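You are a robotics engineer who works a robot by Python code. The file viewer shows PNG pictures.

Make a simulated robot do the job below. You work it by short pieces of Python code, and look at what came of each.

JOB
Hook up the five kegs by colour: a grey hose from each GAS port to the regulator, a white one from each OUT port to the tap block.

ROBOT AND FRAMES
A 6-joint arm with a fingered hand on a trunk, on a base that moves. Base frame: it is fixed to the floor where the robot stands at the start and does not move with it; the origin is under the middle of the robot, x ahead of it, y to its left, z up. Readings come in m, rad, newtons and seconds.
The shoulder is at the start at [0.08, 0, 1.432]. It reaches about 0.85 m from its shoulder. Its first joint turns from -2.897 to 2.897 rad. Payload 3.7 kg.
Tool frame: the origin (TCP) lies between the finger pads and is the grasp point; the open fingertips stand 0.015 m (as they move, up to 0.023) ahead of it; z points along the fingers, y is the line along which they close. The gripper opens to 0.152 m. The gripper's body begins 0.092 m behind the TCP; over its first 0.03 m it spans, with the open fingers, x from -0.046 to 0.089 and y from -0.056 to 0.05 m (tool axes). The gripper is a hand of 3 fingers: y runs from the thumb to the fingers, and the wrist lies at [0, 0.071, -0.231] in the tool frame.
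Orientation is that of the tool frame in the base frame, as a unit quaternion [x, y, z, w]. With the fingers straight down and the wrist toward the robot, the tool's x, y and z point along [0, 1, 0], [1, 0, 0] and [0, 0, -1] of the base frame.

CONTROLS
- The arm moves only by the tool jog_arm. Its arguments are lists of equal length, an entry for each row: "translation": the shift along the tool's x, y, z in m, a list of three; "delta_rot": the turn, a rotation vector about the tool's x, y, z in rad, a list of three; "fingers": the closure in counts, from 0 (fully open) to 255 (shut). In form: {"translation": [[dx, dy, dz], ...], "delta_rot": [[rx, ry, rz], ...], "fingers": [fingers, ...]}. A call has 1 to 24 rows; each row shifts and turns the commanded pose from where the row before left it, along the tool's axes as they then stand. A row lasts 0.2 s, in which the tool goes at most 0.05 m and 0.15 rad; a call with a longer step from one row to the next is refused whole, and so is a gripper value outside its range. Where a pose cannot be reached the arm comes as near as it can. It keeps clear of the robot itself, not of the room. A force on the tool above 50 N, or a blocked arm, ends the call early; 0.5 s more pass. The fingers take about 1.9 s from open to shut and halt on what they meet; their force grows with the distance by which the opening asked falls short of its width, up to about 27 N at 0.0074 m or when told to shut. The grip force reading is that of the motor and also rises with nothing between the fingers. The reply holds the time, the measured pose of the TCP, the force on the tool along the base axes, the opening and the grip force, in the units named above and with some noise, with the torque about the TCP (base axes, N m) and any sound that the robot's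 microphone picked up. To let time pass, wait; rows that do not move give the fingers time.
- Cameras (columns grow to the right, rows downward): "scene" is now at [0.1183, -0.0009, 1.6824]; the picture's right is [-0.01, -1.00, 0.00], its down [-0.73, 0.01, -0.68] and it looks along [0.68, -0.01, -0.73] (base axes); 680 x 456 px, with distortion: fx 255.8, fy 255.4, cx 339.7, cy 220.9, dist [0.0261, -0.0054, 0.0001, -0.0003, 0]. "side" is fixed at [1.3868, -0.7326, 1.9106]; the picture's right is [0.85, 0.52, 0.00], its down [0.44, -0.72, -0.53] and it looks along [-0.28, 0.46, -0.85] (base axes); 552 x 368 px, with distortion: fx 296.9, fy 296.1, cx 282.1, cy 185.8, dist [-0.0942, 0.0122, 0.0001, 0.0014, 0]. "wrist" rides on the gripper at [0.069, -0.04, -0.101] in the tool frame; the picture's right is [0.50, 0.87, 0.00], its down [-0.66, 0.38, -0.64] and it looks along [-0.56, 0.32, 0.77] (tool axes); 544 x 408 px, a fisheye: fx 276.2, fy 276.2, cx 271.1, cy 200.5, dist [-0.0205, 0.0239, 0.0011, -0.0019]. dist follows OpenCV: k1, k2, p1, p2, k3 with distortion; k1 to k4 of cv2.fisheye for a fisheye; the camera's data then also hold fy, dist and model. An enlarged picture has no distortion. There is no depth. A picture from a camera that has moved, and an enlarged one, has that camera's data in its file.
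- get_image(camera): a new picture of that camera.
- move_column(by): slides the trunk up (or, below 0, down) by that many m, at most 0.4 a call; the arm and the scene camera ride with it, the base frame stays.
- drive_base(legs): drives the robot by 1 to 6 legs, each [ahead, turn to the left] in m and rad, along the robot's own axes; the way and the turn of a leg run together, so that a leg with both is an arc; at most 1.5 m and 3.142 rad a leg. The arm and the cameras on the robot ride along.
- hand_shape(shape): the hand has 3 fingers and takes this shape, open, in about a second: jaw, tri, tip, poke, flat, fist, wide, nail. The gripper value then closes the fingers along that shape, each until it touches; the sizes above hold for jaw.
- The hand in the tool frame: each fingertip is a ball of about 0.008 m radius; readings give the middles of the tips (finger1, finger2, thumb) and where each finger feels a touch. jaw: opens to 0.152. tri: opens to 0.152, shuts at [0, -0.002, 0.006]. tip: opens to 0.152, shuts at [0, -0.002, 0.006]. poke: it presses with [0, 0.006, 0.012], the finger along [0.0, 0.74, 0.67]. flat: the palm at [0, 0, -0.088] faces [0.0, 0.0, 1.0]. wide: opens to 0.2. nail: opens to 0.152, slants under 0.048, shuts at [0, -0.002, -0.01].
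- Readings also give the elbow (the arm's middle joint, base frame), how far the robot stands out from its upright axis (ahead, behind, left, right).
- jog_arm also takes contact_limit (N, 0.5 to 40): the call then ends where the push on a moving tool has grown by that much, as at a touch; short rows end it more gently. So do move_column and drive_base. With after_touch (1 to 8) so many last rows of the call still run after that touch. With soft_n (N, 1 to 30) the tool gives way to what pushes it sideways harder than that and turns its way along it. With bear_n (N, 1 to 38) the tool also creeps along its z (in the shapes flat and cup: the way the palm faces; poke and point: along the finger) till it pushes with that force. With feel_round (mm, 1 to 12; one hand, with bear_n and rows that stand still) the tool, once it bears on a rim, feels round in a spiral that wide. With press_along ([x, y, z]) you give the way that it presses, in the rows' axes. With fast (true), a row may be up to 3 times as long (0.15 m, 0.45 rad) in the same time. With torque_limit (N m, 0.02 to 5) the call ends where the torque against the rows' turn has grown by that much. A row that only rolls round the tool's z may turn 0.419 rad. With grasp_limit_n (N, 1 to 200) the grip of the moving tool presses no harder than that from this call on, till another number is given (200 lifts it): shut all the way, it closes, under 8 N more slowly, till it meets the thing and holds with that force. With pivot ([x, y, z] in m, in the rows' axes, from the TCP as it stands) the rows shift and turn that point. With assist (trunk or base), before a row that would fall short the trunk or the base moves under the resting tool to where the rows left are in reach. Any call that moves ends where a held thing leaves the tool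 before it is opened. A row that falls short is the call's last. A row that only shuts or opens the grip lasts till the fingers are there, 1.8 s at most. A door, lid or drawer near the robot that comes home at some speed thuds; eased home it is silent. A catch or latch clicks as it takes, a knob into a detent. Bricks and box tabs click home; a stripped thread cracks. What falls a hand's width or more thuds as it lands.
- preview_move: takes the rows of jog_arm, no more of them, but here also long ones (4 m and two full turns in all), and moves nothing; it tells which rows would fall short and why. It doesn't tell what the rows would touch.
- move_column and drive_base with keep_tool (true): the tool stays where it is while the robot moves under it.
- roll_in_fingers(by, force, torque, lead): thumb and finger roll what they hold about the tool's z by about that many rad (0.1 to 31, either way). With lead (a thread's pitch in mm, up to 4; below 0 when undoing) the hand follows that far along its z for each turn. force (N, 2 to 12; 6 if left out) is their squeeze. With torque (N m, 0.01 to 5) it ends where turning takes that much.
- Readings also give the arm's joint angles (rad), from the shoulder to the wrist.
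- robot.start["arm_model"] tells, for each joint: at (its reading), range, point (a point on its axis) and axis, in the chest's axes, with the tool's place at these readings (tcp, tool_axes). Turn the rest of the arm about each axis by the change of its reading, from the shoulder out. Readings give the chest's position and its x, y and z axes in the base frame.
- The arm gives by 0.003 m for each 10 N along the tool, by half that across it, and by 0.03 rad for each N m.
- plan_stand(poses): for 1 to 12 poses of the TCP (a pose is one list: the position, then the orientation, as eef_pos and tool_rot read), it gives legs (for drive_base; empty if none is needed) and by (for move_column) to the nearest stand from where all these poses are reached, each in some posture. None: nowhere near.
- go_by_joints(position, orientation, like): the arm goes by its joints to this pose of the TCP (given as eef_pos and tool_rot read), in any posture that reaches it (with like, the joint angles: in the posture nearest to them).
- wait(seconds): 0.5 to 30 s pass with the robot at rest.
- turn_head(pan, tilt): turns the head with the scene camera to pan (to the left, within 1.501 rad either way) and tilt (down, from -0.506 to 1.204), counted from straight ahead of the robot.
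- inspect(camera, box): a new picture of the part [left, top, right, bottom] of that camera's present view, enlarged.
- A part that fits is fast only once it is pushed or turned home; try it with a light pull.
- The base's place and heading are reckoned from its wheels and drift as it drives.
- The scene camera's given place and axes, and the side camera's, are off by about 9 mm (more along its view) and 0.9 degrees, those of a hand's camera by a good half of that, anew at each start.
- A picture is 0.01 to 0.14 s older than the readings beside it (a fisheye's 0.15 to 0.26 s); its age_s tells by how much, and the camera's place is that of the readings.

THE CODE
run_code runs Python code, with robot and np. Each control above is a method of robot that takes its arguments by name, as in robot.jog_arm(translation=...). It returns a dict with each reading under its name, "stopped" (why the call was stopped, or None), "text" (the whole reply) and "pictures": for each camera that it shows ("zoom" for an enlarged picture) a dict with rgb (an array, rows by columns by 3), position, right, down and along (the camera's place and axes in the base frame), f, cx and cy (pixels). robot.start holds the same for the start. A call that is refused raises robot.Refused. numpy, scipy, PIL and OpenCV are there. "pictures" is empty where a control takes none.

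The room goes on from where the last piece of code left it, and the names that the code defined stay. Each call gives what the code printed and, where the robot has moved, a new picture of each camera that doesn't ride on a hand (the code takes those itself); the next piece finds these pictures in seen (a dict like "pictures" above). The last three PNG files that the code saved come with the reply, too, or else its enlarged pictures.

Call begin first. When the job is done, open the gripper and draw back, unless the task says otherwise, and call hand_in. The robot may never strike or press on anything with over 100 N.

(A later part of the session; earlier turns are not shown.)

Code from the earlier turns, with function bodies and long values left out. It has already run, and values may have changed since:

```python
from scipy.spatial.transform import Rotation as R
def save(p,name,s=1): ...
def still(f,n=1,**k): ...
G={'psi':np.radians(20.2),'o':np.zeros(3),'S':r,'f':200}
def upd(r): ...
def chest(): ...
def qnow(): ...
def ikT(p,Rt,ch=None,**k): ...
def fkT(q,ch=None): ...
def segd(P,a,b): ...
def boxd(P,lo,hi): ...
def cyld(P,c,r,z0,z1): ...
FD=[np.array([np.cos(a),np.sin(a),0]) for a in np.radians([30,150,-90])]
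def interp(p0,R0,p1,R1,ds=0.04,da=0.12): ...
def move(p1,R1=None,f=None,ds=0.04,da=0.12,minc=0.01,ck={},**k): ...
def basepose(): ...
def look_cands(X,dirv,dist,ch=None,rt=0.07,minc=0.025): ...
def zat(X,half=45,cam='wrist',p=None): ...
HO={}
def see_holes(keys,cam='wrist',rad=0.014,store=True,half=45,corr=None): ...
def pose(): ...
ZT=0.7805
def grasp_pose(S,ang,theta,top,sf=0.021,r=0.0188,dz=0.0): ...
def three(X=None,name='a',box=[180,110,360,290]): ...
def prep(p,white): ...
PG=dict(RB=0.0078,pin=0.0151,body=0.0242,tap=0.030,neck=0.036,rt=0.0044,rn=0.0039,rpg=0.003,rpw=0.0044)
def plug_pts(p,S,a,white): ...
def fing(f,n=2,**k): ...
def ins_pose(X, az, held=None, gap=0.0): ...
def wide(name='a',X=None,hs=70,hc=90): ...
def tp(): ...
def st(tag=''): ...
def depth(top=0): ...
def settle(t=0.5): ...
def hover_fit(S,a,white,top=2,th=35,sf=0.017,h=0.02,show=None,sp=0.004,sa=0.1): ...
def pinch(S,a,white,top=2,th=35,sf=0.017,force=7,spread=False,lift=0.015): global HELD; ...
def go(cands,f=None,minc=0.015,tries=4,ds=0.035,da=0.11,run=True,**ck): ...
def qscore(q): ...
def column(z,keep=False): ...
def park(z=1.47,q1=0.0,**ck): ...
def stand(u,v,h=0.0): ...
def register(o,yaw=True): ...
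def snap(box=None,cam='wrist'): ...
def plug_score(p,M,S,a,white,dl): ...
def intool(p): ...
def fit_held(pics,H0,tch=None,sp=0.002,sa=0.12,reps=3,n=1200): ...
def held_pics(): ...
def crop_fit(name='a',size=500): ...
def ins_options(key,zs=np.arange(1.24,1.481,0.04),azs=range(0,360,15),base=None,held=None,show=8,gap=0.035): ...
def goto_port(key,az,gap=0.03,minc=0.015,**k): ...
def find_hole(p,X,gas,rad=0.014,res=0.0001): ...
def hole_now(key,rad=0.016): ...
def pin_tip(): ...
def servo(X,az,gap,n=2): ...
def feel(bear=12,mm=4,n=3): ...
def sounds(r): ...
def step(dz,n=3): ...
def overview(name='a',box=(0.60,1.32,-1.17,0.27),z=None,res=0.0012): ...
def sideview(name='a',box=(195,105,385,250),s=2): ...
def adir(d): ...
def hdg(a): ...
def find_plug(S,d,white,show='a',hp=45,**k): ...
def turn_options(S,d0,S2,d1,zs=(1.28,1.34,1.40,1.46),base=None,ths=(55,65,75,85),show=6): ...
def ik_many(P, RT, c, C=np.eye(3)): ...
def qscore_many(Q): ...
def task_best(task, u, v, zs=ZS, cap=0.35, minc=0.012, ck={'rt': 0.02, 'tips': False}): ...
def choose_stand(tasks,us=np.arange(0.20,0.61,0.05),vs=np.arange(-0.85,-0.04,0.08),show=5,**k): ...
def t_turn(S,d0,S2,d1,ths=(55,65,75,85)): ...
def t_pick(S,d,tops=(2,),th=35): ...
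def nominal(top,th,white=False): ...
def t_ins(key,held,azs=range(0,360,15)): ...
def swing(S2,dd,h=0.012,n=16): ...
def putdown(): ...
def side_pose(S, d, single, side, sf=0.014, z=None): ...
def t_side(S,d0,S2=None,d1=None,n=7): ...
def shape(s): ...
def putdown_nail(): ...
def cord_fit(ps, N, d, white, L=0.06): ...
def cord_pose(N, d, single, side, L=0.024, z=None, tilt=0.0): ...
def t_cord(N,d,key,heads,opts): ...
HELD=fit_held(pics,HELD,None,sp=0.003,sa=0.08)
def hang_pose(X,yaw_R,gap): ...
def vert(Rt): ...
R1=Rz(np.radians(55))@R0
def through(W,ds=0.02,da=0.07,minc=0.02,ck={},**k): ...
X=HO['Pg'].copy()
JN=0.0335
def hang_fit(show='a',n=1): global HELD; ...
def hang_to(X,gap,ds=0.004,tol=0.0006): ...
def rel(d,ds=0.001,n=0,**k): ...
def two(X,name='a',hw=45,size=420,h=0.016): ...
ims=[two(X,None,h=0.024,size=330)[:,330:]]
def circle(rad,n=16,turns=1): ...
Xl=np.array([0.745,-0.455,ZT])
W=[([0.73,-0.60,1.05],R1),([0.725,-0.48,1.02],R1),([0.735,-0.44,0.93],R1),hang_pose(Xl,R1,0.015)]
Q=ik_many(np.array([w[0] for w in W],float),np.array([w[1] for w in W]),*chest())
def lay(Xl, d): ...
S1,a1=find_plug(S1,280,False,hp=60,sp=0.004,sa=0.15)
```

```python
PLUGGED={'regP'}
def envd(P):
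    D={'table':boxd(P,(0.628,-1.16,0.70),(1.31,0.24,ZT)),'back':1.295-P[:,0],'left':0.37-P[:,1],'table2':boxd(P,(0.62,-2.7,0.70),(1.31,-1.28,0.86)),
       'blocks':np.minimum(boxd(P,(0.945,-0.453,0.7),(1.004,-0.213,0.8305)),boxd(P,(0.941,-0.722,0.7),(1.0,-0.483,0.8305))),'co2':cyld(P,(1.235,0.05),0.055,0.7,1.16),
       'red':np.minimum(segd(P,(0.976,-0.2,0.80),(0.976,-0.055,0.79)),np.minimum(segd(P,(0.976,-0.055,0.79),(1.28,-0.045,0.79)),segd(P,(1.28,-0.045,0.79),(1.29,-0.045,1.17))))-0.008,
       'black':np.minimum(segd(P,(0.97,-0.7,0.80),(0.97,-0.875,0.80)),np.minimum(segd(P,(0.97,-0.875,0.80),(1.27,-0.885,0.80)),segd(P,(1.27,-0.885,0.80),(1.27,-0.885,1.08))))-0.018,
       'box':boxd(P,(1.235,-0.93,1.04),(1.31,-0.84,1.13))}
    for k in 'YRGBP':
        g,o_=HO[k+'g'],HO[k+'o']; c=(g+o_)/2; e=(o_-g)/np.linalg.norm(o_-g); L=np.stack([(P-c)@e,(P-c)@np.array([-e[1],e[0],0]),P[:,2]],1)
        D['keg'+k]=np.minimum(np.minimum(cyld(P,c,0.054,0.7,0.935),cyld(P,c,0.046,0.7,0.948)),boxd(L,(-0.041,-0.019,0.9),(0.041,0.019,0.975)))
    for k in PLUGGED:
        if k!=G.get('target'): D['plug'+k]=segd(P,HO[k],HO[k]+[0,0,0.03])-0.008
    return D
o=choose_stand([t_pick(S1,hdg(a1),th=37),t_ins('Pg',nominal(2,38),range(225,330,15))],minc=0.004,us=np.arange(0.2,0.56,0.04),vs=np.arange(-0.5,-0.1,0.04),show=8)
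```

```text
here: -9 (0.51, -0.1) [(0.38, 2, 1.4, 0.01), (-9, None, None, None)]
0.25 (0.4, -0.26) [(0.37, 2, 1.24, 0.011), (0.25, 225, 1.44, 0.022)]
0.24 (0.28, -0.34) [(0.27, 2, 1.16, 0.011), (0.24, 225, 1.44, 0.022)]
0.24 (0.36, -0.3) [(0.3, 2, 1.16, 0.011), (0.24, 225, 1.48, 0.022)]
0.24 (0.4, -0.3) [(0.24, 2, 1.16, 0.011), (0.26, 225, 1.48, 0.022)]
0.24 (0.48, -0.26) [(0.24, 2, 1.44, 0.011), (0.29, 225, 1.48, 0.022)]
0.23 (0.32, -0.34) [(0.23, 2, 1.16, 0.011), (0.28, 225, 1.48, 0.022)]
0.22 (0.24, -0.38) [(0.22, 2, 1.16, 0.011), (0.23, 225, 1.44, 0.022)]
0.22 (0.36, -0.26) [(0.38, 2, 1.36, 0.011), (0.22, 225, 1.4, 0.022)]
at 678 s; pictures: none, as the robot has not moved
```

```python
def reg_look(keys=None,X=None,dist=0.36,rad=0.022):
    keys=keys or [k for k in HO if k not in PLUGGED]; c,_=chest()
    if X is None: X=np.array([0.95,np.clip(c[1],-0.6,-0.33),0.90])
    d=X-c; d[2]=0; d/=np.linalg.norm(d); cands=[]
    for k_ in (0.35,0.7,0.1):
        cands+=[q for q in look_cands(X,d*k_+[0,0,-1],dist) if fkT(q)[0][2]>1.08]
    fing(0); go(cands,rt=0.08); settle(); w=snap()
    ks=sorted(keys,key=lambda k:-(HO[k]-w['position'])@w['along']/np.linalg.norm(HO[k]-w['position']))[:9]
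    o=see_holes(ks,rad=rad,store=False)
    if len(o)>2:
        med=np.median([o[k]-HO[k] for k in o],0); o={k:v for k,v in o.items() if np.linalg.norm(v-HO[k]-med)<0.006}
    if o: register(o)
    else: print('NO HOLES')
    return o
def relocate(u,v,**k):
    if G['f']<190: fing(200)
    park(1.48); stand(u,v); return reg_look(**k)
o=relocate(0.42,-0.26); fing(203); b=basepose(); rb=task_best(t_pick(S1,hdg(a1),th=37),b[0],b[1],minc=0.004); print(rb[:3])
column(rb[2]); p,Rt=grasp_pose(S1,np.radians(hdg(a1)),np.radians(37),2,sf=0.017); go(ikT(p+[0,0,0.05],Rt))
S1,a1,_=hover_fit(S1,a1,False,th=37,show='a'); pinch(S1,a1,False,th=37); HELD=fit_held([snap([185,105,345,265])],HELD,tp(),sa=0.06); crop_fit('b',400); print(depth(2))
```

```text
base [ 0.417 -0.267  0.01 ]
registered 8 shift [-5.  -5.1] yaw -0.57 res 0.5
(0.32, 2, 1.2)
plug [ 0.742  -0.4431  0.7881] -79.0 0.629
203 z 0.8019 tipz [0.7885 0.7887 0.8173] r [0.0233 0.0232 0.0241] tz [0.0061 0.0059 0.0061] [False, True, False] chord None 0.0311 0.1 [-0.7, 0.2, 0.2]
214 z 0.8008 tipz [0.7897 0.7889 0.814 ] r [0.0201 0.02   0.0212] tz [0.0054 0.0061 0.006 ] [False, True, False] chord None 0.0242 0.1 [-0.1, 0.1, 1.6]
221 z 0.8005 tipz [0.7902 0.7898 0.8108] r [0.0183 0.0188 0.0179] tz [0.0056 0.0058 0.0065] [False, True, False] chord None 0.0201 0.0 [-0.4, 0.7, 1.5]
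pressed z 0.7991 tipz [0.7892 0.7898 0.8007] r [0.0147 0.0147 0.0056] tz [0.0058 0.0057 0.0046] [True, True, True] chord 14.2 0.0084 7.2 [0.5, -0.8, 2.2]
lifted z 0.8144 tipz [0.8045 0.8059 0.8161] r [0.0147 0.0147 0.0056] tz [0.0058 0.0046 0.0046] [True, True, True] chord 15.0 0.0087 6.8 [-0.1, 0.5, -0.1]
held [ 1.2  1.  20. ] [ 0.088 -0.58   0.81 ] th 35.9 score 0.532 off []
(np.float64(-3.3), np.float64(15.9))
at 732 s; pictures: scene, side, a.png, b.png
```

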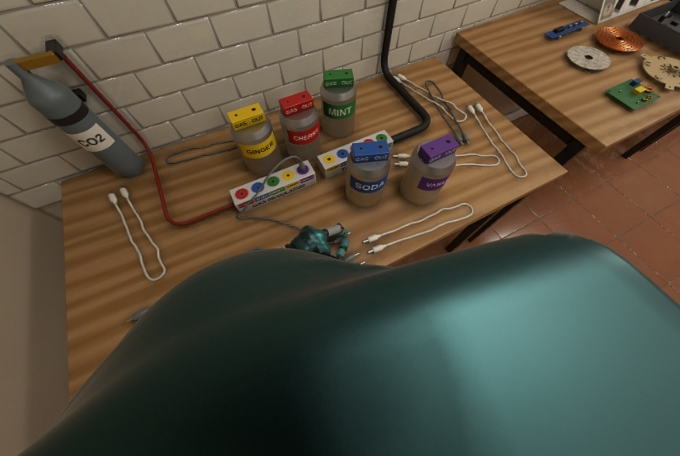

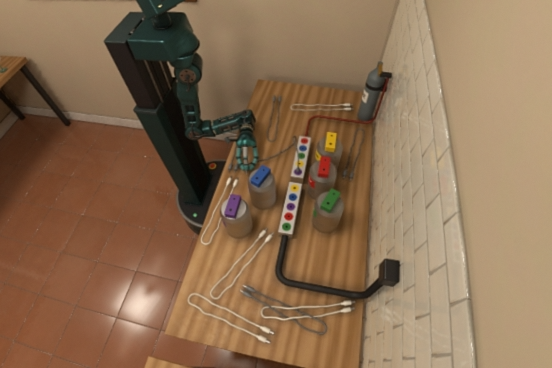

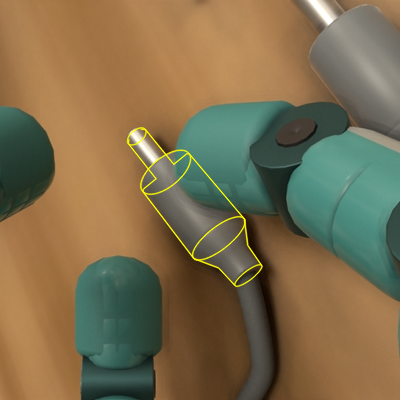

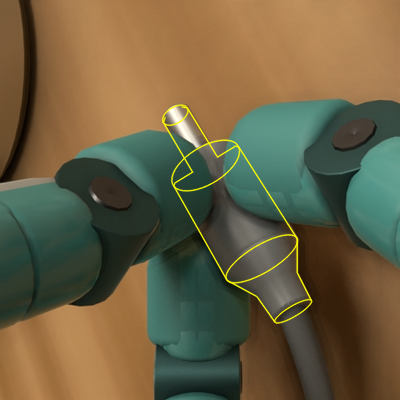

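```python
r=move(pose()[0]+[0,0,0.03],ds=0.008,minc=-1); column(1.46); st('col')
b=basepose(); print([(az,task_best(t_ins('Pg',HELD,[az]),b[0],b[1],zs=[1.46],minc=0.004)[0]) for az in range(195,280,15)])
AZ=228; G['target']='Pg'
r=goto_port('Pg',AZ,gap=0.025,zmin=1.03)
HELD=fit_held(held_pics(),HELD,tp(),sa=0.1); crop_fit('a'); print(depth(2)); wide('b')
```

```text
col z 1.1023 tipz [1.0931 1.0939 1.104 ] r [0.0155 0.0147 0.0056] tz [0.0049 0.0046 0.0046] [True, True, True] chord 14.5 0.0097 7.2 [-1.1, 0.2, -0.8]
[(195, 0.15), (210, 0.23), (225, 0.32), (240, 0.22), (255, -9), (270, -9)]
port z 1.0311 tipz [1.0301 1.0326 1.0245] r [0.0154 0.0147 0.0058] tz [0.0055 0.0046 0.0041] [True, True, True] chord 13.3 0.0095 7.0 [0.1, 0.7, -0.2]
held [ 0.9  1.4 20.8] [ 0.085 -0.572  0.816] th 35.3 score 0.396 off [1.8 0.7]
(np.float64(-4.0), np.float64(16.4))
at 744 s; pictures: scene, side, a.png, b.png
```

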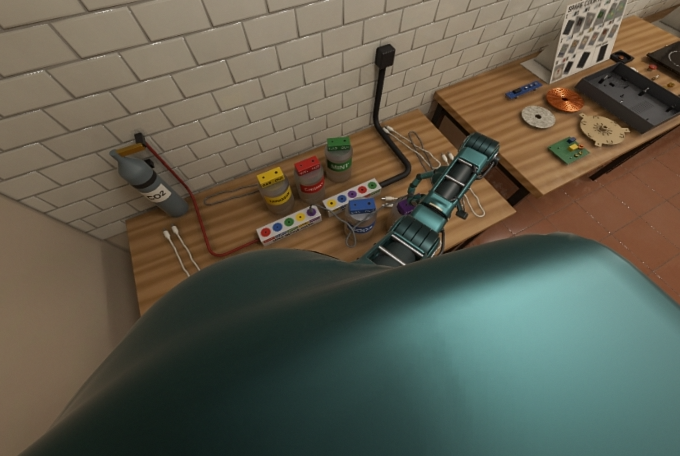

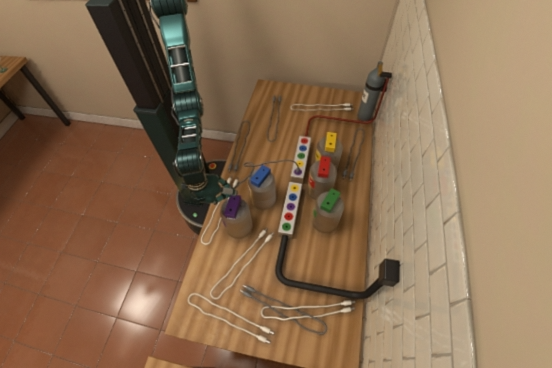

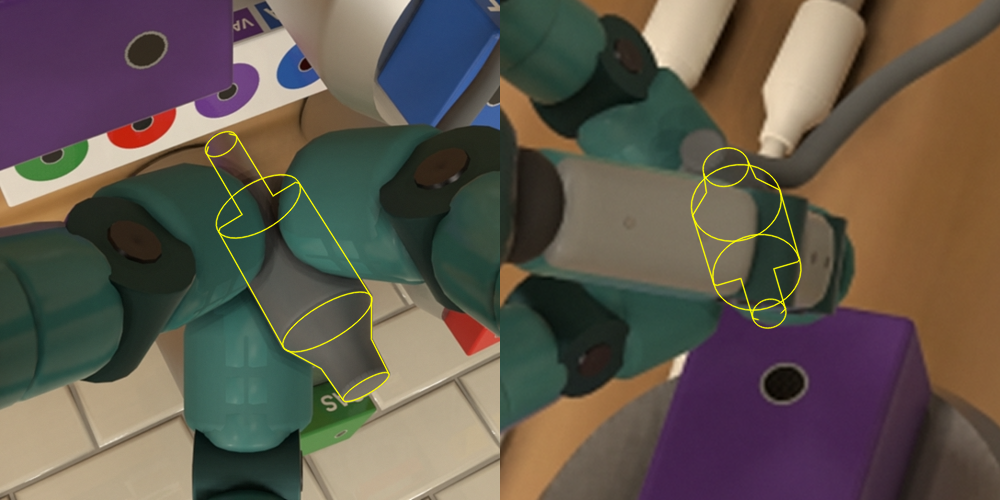

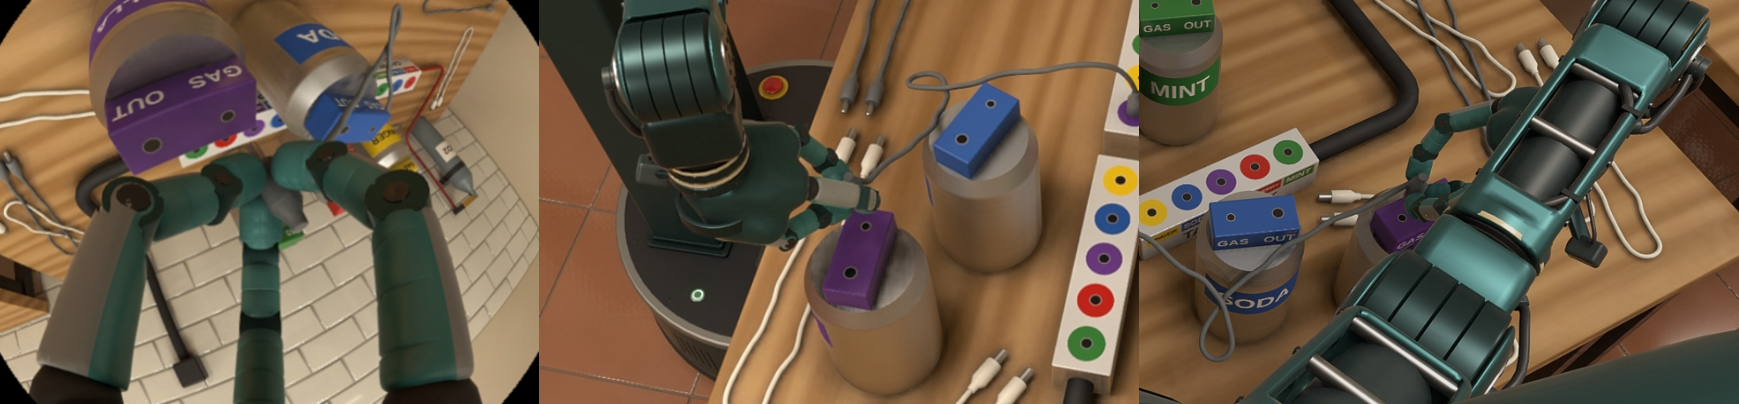

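```python
X=hole_now('Pg'); Xo=hole_now('Po'); register({'Pg':X,'Po':Xo},yaw=False); X=HO['Pg'].copy()
pics=held_pics(); H1=fit_held(pics[:1],HELD,tp(),sa=0.1); HELD=fit_held(pics,HELD,tp(),sa=0.1); crop_fit('a'); print(tp())
```

```text
hole Pg [-0. -3.] r 3.68
hole Po [ 0.  -2.4] r 5.08
registered 2 shift [-0.  -2.7] yaw 0.0 res 0.3
held [ 1.1  1.3 20.5] [ 0.084 -0.571  0.817] th 35.2 score 0.521 off []
held [ 1.2  1.2 20.4] [ 0.063 -0.548  0.834] th 33.5 score 0.398 off [-0.5 -0.3]
[[0.0068, 0.0078, 0.0063], [-0.0064, 0.0084, 0.0044], [0.0006, 0.0007, 0.008]]
at 744 s; pictures: a.png
```

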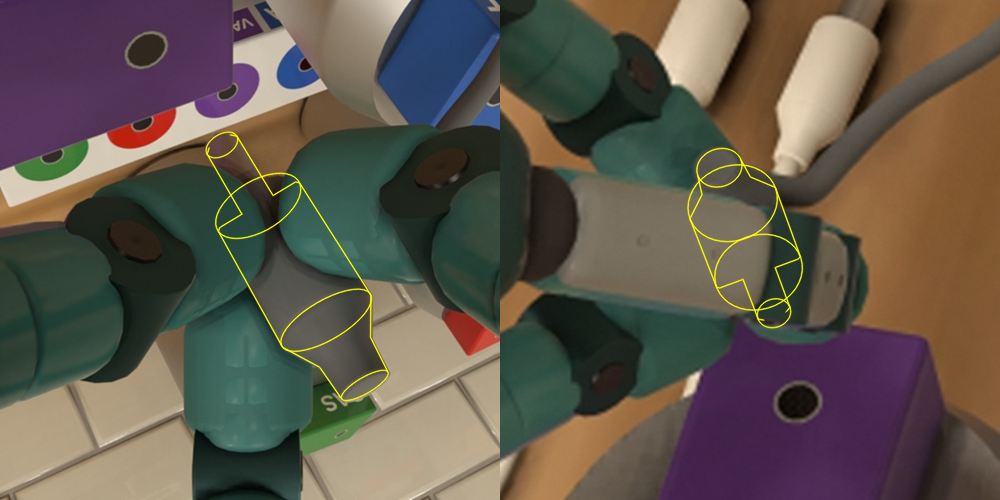

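```python
print(servo(X,AZ,0.012)); Xs=hole_now('Pg'); print(servo(Xs if Xs is not None else X,AZ,0.003)); i1=two(X,None)[:,:420]
for i in range(8):
    r=step(-0.001,2); F=r.get('mean force',r['wrist_force']); print(((pin_tip()-X)*1000).round(1),F,sounds(r),r['grip_force'])
    if F[2]>2.5: break
i2=two(X,None)[:,:420]; save(np.hstack([i1,i2]),'a')
```

```text
(array([-0.0004,  0.0004,  0.0001]), 0.0037)
hole Pg [0.4 0.1] r 3.6
(array([-0.0003,  0.0001,  0.0001]), 0.0079)
[ 0.8 -0.6  1.4] [0.05, -0.25, -0.33] [] 7.2
[ 0.8 -0.6  1.3] [-0.03, 0.11, -0.21] [] 6.6
[ 0.3 -1.5 -0.3] [-0.12, 0.06, -0.09] [] 7.2
[ 0.5 -0.5 -1.6] [-0.1, -0.16, -0.12] [] 7.0
[ 0.7 -1.6 -2.4] [0.04, -0.18, -0.14] [] 7.0
[ 0.7 -1.6 -2.4] [0.03, 0.26, -0.13] [] 6.7
[ 1.1  0.5 -4.2] [0.25, 0.13, 0.02] [] 7.1
[ 0.4 -1.2 -4.7] [-0.47, 0.01, 0.28] [] 6.4
at 758 s; pictures: scene, side, a.png
```

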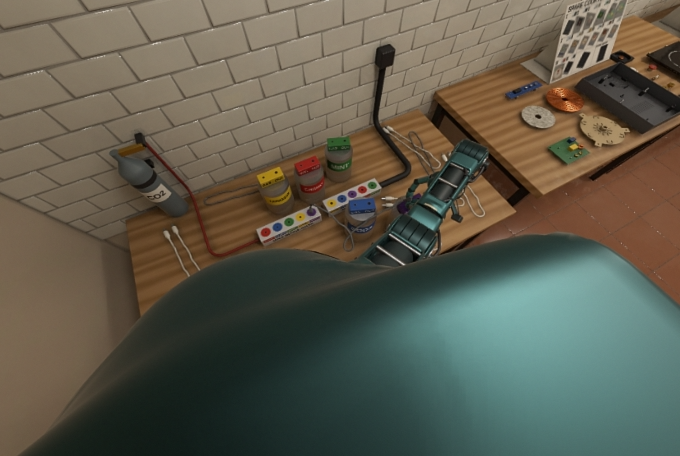

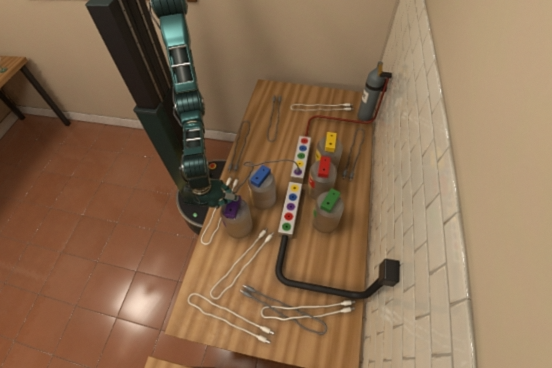

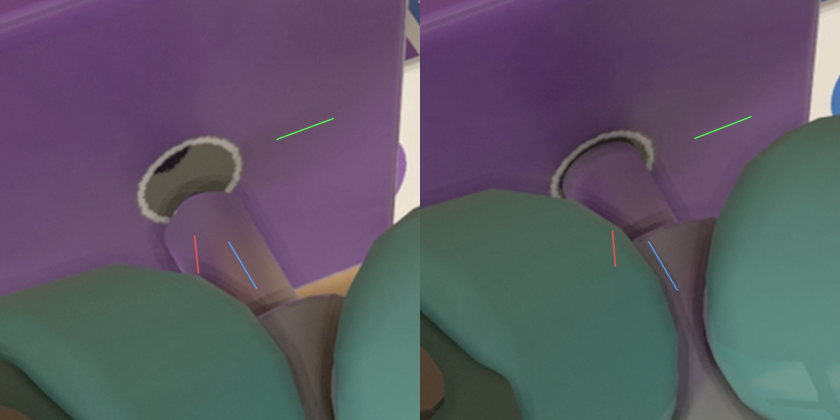

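```python
for i in range(10):
    r=step(-0.001,3); F=r.get('mean force',r['wrist_force']); print(((pin_tip()-X)*1000).round(1),F,sounds(r),r['grip_force'],[t is not None for t in tp()])
    if F[2]>4.5 or r['stopped']: break
H1=fit_held(held_pics()[:1],HELD,tp(),sa=0.06); crop_fit('a'); pp,RR=pose(); print((pp+RR@(H1['S']+H1['a']*PG['pin'])-X).round(4),RR@H1['a'])
```

```text
[ 0.1 -0.8 -5.5] [0.1, 0.1, 1.68] [] 7.3 [True, True, True]
[ 0.  -0.8 -5.8] [-0.42, 0.18, 2.38] [] 7.6 [True, True, True]
[-0.1 -0.5 -6.5] [-0.18, -0.22, 3.24] [] 6.9 [True, True, True]
[-0.1 -0.5 -6.5] [0.12, -0.05, 2.57] [] 6.6 [True, True, True]
[-0.8 -1.1 -6.3] [-0.28, 0.1, 4.04] [] 6.7 [True, True, True]
[-0.2 -0.5 -7.6] [-0.02, -0.21, 5.14] [] 7.0 [True, True, True]
held [ 0.1  4.6 19.4] [-0.019 -0.394  0.919] th 23.3 score 0.438 off []
[ 0.0045  0.0022 -0.0045] [ 0.17249031  0.08365987 -0.98145205]
at 766 s; pictures: scene, side, a.png
```

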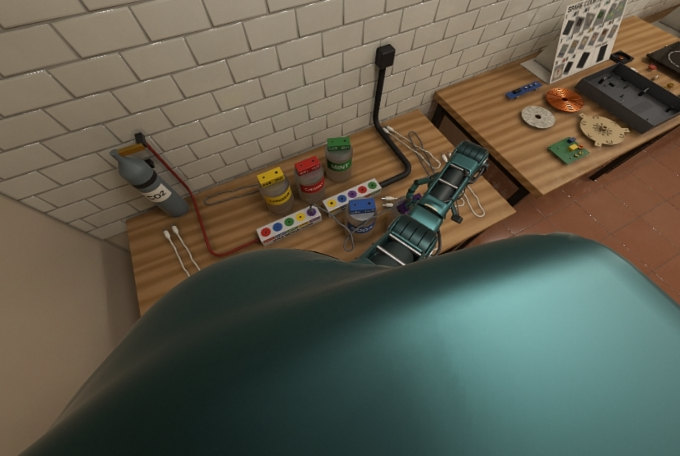

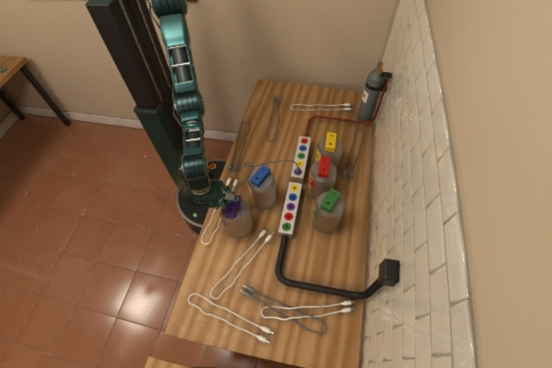

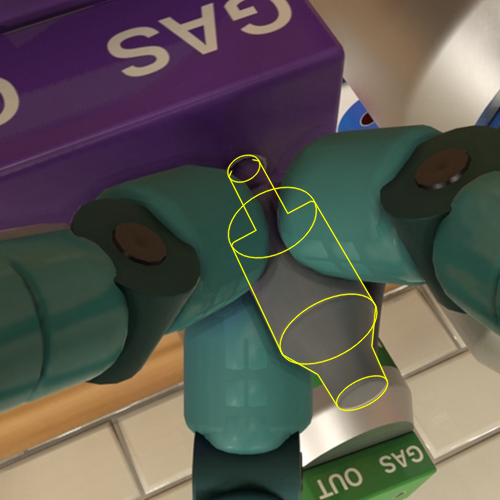

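```python
def cradle(top=2,th=17,white=False):
    # plug in the hand when seated in the three-finger cradle (as measured on the first plug)
    th=np.radians(th); a=np.array([0,0,1.])*np.cos(th)+FD[top]*np.sin(th); C=np.array([0,0,0.005])-FD[top]*0.0025
    return {'S':C+a*0.0145,'a':a,'white':white}
print(cradle(),qnow())
for th in (10,17,24):
    Hc=cradle(2,th)
    for az in (213,228,243):
        P=[ins_pose(X,np.radians(az),Hc,gap=g) for g in (-0.005,-0.017)]; print(th,az,qscore_many(ik_many(np.array([p for p,_ in P]),np.array([r_ for _,r_ in P]),*chest())).round(2),((P[0][0]-pose()[0])*1000).round(1))
```

```text
{'S': array([ 1.06506903e-19, -1.73938972e-03,  1.88664190e-02]), 'a': array([ 1.79026036e-17, -2.92371705e-01,  9.56304756e-01]), 'white': False} [ 1.169  0.74   0.962 -0.072 -1.58  -2.086]
10 213 [0.2  0.24] [4.6 8.3 5.1]
10 228 [0.31 0.35] [5.2 7.7 5.1]
10 243 [0.41 0.45] [5.9 7.2 5.1]
17 213 [0.21 0.25] [4.2 8.  4.6]
17 228 [0.31 0.35] [4.8 7.3 4.6]
17 243 [0.41 0.44] [5.7 6.7 4.6]
24 213 [0.23 0.27] [3.8 7.8 4.1]
24 228 [0.32 0.36] [4.5 6.9 4.1]
24 243 [0.39 0.36] [5.4 6.3 4.1]
at 766 s; pictures: none, as the robot has not moved
```

```python
def rows_to(path,fs,**k):
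    p,Rt=pose(); T=[];D=[]
    for p1,R1 in path:
        T.append((Rt.T@(p1-p)).tolist()); D.append(R.from_matrix(Rt.T@R1).as_rotvec().tolist()); p,Rt=p1,R1
    r=upd(robot.jog_arm(translation=T,delta_rot=D,fingers=[int(f) for f in fs],**k)); G['f']=int(fs[-1])
    if r['stopped']: print('STOPPED',r['stopped'])
    return r
for i in range(5):
    r=step(0.001,2); F=r['mean force']
    if F[2]<1.2: break
print(F,((pin_tip()-X)*1000).round(1))
Hc=cradle(2,18); p1,R1_=ins_pose(X,np.radians(AZ),Hc,gap=-0.005); p0,R0_=pose()
path=interp(p0,R0_,p1,R1_,0.0025,0.06); n=len(path); print(n)
r=rows_to(path+[(p1,R1_)]*2,[221]*(n+2)); st('open'); i1=snap([185,105,345,265])
r=fing(255,4,grasp_limit_n=200); st('shut'); HELD=Hc; i2=snap([185,105,345,265]); print(r.get('mean force'),tp()); save(np.hstack([i1['rgb'],i2['rgb']]),'a')
```

```text
[-0.46, 0.31, 0.67] [ 0.3 -0.6 -6.9]
5
open z 1.0034 tipz [1.0008 1.0004 0.9924] r [0.0184 0.0192 0.0176] tz [0.0057 0.0062 0.0058] [False, False, False] chord None 0.0213 0.1 [0.8, -0.7, -0.1]
shut z 1.0024 tipz [0.9991 0.9986 0.9962] r [0.0151 0.0138 0.0063] tz [0.0058 0.0062 0.0044] [True, True, True] chord 14.7 0.0095 26.7 [0.0, -0.4, 0.1]
[-0.07, -0.4, 0.24] [[0.0078, 0.0082, 0.006], [-0.0068, 0.0064, 0.0057], [-0.0004, -0.0016, 0.0059]]
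at 773 s; pictures: scene, side, a.png
```

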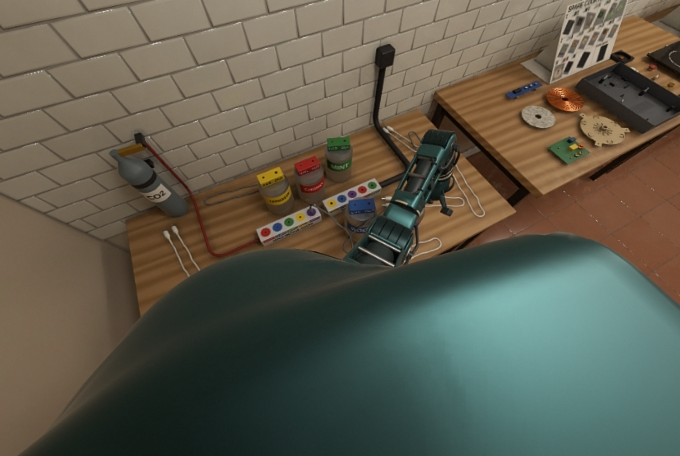

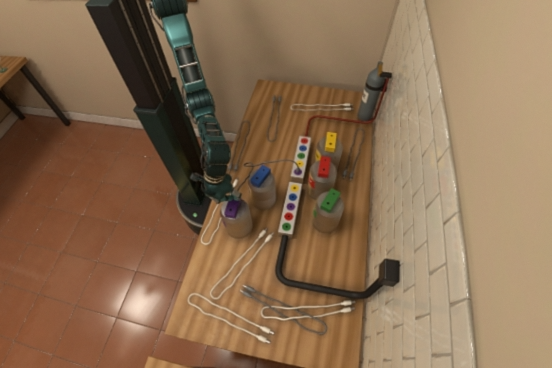

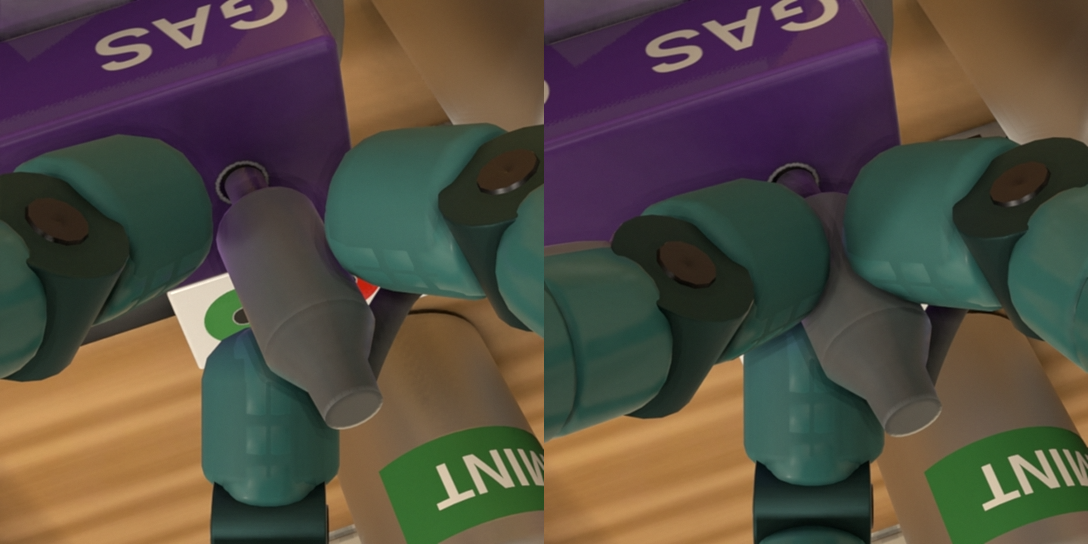

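```python
_pp0=plug_pts
def plug_pts(p,S,a,white):
    P,N,kind=_pp0(p,S,a,white)
    if G.get('buried'): m=kind!=1; return P[:,m],N[:,m],kind[m]
    return P,N,kind
def fit_standing(pics,X,white,h0=0.010,tch=None,sa=0.15,show='a'):
    # plug whose pin is in the hole X: lean and height of the shoulder
    G['buried']=True; rg=np.random.default_rng(0); Ms=[prep(p,white) for p in pics]; best=None
    def unpack(x):
        a=np.stack([-x[:,0],-x[:,1],-np.ones(len(x))],1); a/=np.linalg.norm(a,axis=1)[:,None]; return X+np.c_[x[:,3:5],np.zeros(len(x))]-a*np.maximum(x[:,2:3],-0.001),a
    sig=np.array([sa,sa,0.003,0.0006,0.0006]); T=[] if tch is None else [pose()[0]+pose()[1]@np.array(t) for t in tch if t is not None and np.linalg.norm(t)<0.017]
    for rep in range(3):
        mu=np.array([0,0,h0,0,0]); cov=np.diag(sig**2)
        for it,dl in enumerate([0.002,0.0015,0.001,0.0008,0.0006,0.0005,0.0004,0.0003,0.0003,0.00025,0.00025]):
            x=rg.multivariate_normal(mu,cov,1200*(3 if it==0 else 1)); x[0]=mu; S,a=unpack(x)
            sc=sum(plug_score(p,M,S,a,white,max(dl,1.1*np.linalg.norm(X-p['position'])/p['f'])) for p,M in zip(pics,Ms))-0.01*((x[:,3:]/0.0008)**2).sum(1)
            for t in T:
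                d=t-S; d=np.linalg.norm(d-a*(d*a).sum(1)[:,None],axis=1); sc-=0.008*np.minimum(((d-0.0076)/0.001)**2,12)
            i=np.argsort(-sc)[:40]; mu=x[i[0]]; cov=np.cov(x[i].T)*1.7+np.diag((sig*0.015)**2)
        if best is None or sc[i[0]]>best[1]: best=(mu,sc[i[0]])
    G['buried']=False; S,a=unpack(best[0][None]); G['hfit']=(pics,[(S[0],a[0])]*len(pics),white)
    print('standing: lean',np.degrees(best[0][:2]).round(1),'shoulder height mm',round(best[0][2]*1000,1),'score',round(best[1]/len(pics),3))
    if show: crop_fit(show,400)
    return S[0],a[0]
fit_standing([i1],X,False,show='b')
S_,a_=fit_standing(held_pics(),X,False,tch=tp()); pp,RR=pose(); HELD={'S':RR.T@(S_-pp),'a':RR.T@a_,'white':False}; print(HELD,depth(2))
```

```text
standing: lean [0.6 3.8] shoulder height mm 10.9 score 0.64
standing: lean [1.9 4.6] shoulder height mm 10.5 score 0.362
{'S': array([0.00040154, 0.00028473, 0.01812831]), 'a': array([-0.03029571, -0.38795034,  0.92118223]), 'white': False} (np.float64(1.5), np.float64(13.8))
at 773 s; pictures: b.png, a.png
```

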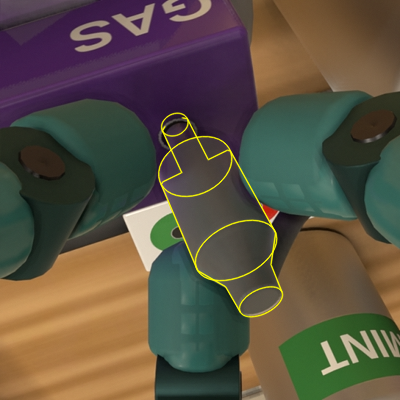

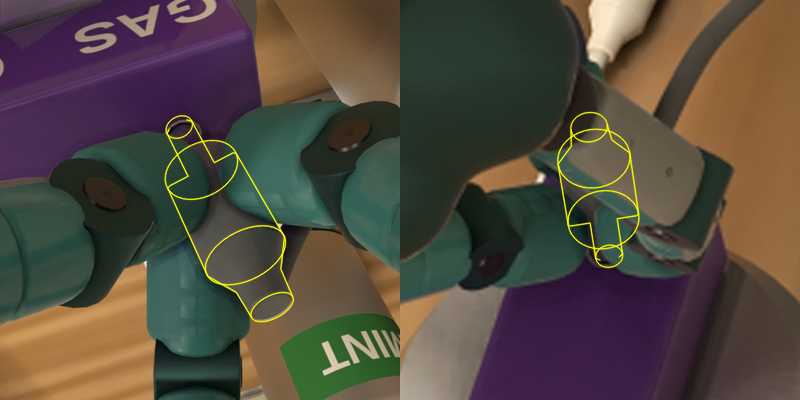

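```python
def right_plug(X):
    pp,RR=pose(); a=RR@HELD['a']; M=R.align_vectors([[0,0,-1.]],[a])[0].as_matrix(); piv=np.array(X)-[0,0,0.002]
    return move(piv+M@(pp-piv),M@RR,ds=0.002,da=0.03,minc=-1)
def push_home(X,fmax=22,verbose=True):
    snapd=False; log=[]
    for i in range(26):
        r=step(-0.001,2); F=r.get('mean force',r['wrist_force']); s=sounds(r); d=(pin_tip()-X)[2]*1000; log.append((round(d,1),round(F[2],1),round(float(np.hypot(F[0],F[1])),1))+(('SNAP',) if s else ()))
        if s: snapd=True; print(s)
        if r['stopped']: print(r['stopped']); break
        if F[2]>fmax or np.hypot(F[0],F[1])>7 or (snapd and F[2]>13): break
    print([tuple(float(x) if not isinstance(x,str) else x for x in l) for l in log]); return snapd
k0=zat(HO['Po'],23,'side')
r=right_plug(X); r=still(255,3); upd(r); print(r['mean force'])
sn=push_home(X); three(name='a')
```

```text
[0.73, -0.81, 0.02]
['heard: snap']
[(-4.2, 2.5, 0.6), (-5.3, 3.4, 0.9), (-5.3, 4.2, 0.8), (-7.3, 2.9, 1.5), (-8.0, 3.2, 1.8), (-8.6, 3.7, 1.3), (-8.9, 4.3, 1.4), (-9.5, 5.1, 1.6), (-10.0, 6.7, 1.2), (-10.2, 7.8, 1.2), (-10.9, 9.2, 1.4), (-10.6, 10.0, 1.0), (-11.3, 11.2, 1.6), (-11.7, 11.3, 0.9), (-13.3, 12.7, 0.7), (-15.5, 9.9, 0.6, 'SNAP'), (-16.2, 10.2, 0.5), (-16.1, 11.6, 1.2), (-16.2, 14.1, 0.2)]
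at 796 s; pictures: scene, side, a.png
```

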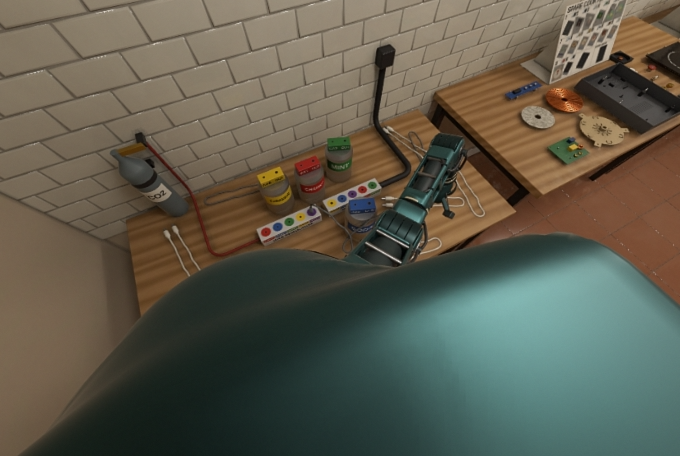

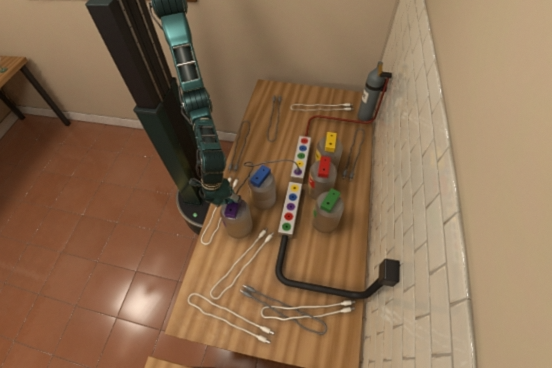

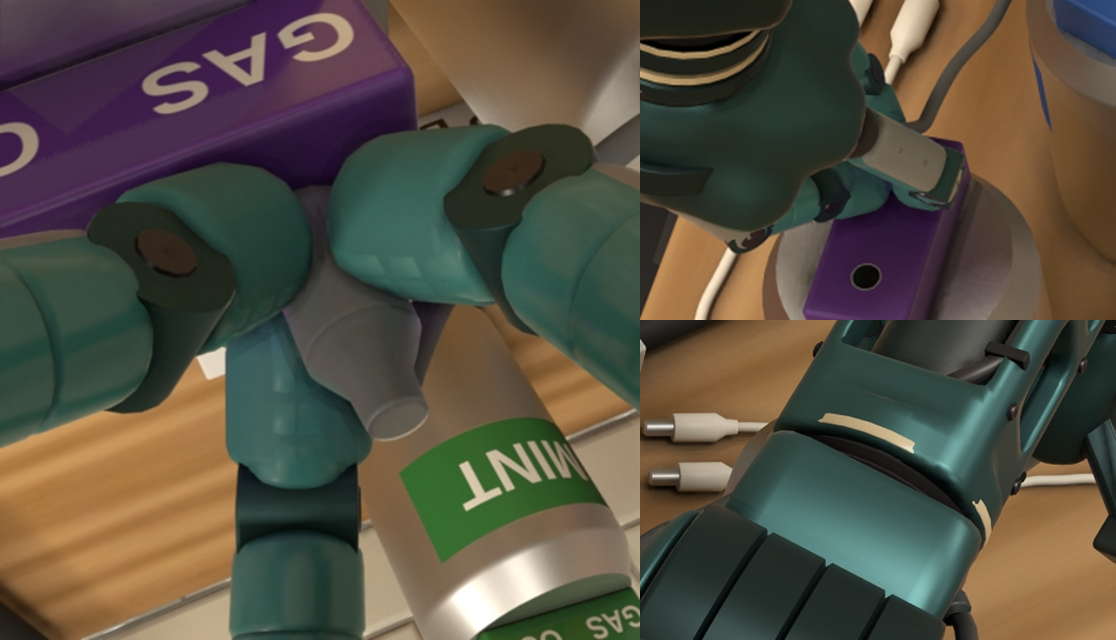

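```python
import inspect as _ins
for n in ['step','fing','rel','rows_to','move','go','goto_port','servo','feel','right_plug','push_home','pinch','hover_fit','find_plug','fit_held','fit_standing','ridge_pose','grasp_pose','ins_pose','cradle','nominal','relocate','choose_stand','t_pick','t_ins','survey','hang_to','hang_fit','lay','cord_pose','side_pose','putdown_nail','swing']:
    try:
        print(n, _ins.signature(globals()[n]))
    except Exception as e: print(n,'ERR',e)
st('now')
print(HELD, PG)
```

```text
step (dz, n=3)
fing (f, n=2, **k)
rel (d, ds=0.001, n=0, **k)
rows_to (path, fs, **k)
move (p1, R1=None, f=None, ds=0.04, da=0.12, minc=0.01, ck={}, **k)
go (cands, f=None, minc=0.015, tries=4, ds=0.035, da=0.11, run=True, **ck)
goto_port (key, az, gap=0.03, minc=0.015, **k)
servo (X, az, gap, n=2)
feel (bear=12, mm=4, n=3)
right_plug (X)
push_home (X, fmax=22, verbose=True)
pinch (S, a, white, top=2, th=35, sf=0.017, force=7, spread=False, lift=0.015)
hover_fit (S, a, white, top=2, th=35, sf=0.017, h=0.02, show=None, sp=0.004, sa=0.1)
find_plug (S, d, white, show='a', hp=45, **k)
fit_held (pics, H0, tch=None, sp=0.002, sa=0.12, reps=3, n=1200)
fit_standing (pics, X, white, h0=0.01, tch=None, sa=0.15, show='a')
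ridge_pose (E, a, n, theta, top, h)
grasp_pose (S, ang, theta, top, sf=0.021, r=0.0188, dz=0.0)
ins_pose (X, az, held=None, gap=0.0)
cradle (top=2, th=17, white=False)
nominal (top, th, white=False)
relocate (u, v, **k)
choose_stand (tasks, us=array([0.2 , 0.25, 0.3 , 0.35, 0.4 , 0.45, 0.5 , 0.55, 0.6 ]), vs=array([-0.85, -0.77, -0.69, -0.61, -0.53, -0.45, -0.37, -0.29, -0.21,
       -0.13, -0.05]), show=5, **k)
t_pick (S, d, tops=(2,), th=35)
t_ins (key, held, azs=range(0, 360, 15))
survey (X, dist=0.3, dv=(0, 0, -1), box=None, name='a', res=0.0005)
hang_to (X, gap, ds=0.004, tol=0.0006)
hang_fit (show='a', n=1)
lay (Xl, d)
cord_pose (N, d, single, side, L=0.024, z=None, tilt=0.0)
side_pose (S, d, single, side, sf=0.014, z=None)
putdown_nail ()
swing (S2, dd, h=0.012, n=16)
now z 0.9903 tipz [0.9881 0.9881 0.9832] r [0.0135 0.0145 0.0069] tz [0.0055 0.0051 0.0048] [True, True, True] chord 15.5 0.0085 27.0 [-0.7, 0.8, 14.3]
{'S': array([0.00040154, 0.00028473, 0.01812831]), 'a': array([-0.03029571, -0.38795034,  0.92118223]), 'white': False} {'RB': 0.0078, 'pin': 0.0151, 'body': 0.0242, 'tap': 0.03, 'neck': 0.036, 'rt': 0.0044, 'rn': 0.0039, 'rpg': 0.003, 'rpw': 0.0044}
at 796 s; pictures: none, as the robot has not moved
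```

```python
import dis
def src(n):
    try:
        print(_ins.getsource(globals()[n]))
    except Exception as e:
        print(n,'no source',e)
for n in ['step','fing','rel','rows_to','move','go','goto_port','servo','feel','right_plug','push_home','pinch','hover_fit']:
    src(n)
```

```text
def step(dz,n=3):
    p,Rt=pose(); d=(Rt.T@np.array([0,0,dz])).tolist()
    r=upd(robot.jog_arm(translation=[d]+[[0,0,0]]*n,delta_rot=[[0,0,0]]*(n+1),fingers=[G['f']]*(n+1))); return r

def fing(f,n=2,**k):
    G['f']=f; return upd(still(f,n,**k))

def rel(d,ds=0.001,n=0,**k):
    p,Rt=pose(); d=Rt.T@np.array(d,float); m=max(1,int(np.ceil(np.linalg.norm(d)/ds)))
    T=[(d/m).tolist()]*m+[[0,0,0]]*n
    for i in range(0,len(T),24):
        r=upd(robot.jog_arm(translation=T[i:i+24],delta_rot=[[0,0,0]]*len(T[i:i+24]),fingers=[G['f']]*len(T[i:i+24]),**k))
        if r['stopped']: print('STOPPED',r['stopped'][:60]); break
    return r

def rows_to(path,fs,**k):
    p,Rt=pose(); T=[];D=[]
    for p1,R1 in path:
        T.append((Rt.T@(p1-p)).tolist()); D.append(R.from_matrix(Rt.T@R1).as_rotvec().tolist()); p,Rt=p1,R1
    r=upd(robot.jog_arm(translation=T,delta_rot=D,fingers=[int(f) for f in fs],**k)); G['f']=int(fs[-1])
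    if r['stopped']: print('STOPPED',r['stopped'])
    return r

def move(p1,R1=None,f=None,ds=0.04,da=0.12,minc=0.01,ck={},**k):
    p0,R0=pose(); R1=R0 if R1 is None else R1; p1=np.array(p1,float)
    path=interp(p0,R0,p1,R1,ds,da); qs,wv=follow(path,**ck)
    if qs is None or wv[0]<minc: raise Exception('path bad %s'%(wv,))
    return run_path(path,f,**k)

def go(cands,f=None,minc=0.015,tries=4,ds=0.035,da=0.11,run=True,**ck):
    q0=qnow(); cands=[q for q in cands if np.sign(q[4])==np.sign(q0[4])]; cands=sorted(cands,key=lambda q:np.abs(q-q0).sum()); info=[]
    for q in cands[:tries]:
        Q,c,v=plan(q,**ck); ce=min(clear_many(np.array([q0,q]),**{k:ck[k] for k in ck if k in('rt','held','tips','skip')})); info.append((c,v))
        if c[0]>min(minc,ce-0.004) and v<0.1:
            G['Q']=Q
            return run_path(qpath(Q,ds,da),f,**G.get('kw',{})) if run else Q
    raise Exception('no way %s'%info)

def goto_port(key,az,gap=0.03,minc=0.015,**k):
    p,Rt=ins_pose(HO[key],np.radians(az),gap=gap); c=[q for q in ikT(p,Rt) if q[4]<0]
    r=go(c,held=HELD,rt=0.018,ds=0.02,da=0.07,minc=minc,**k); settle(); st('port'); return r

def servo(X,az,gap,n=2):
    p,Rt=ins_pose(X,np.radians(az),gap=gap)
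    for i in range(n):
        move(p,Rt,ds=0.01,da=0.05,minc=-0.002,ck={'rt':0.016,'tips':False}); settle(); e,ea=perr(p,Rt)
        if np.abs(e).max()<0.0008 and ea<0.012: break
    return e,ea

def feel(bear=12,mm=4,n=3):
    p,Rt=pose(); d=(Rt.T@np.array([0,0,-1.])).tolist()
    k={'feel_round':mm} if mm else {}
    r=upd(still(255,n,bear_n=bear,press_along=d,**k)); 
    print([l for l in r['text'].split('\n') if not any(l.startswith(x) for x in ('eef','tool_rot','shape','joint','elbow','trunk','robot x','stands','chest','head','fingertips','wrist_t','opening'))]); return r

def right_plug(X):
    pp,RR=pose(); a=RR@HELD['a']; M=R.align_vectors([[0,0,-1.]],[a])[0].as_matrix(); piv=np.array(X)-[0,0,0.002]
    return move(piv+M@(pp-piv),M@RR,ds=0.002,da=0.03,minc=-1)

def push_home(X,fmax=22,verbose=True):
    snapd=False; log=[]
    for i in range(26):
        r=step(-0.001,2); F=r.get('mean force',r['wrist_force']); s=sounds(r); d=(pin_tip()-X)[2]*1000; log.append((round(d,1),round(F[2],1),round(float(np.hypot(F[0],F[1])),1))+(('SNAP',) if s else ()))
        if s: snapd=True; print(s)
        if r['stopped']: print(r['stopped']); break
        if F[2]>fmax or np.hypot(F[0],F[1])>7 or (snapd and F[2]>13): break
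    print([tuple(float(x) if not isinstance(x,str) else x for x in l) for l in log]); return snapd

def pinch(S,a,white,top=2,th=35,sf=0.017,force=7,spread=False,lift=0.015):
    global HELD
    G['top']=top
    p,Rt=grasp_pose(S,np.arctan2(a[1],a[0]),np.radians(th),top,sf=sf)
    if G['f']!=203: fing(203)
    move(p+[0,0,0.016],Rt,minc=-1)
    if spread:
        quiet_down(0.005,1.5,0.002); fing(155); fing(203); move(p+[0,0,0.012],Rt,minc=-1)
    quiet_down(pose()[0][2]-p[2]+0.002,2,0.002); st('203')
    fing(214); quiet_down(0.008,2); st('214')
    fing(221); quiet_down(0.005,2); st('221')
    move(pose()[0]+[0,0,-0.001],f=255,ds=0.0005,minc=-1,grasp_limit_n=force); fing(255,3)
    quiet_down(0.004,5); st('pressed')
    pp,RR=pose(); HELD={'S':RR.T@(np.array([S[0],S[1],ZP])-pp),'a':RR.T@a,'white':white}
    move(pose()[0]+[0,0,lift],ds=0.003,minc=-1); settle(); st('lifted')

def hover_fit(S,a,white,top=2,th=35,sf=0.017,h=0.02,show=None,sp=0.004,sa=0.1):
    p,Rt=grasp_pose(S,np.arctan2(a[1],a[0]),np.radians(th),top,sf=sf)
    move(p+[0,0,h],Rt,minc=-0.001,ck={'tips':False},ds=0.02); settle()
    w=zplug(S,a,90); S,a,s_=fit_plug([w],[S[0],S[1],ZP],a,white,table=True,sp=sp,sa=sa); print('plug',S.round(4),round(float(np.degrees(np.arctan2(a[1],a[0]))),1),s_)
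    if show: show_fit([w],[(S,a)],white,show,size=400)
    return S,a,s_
at 796 s; pictures: none, as the robot has not moved
```

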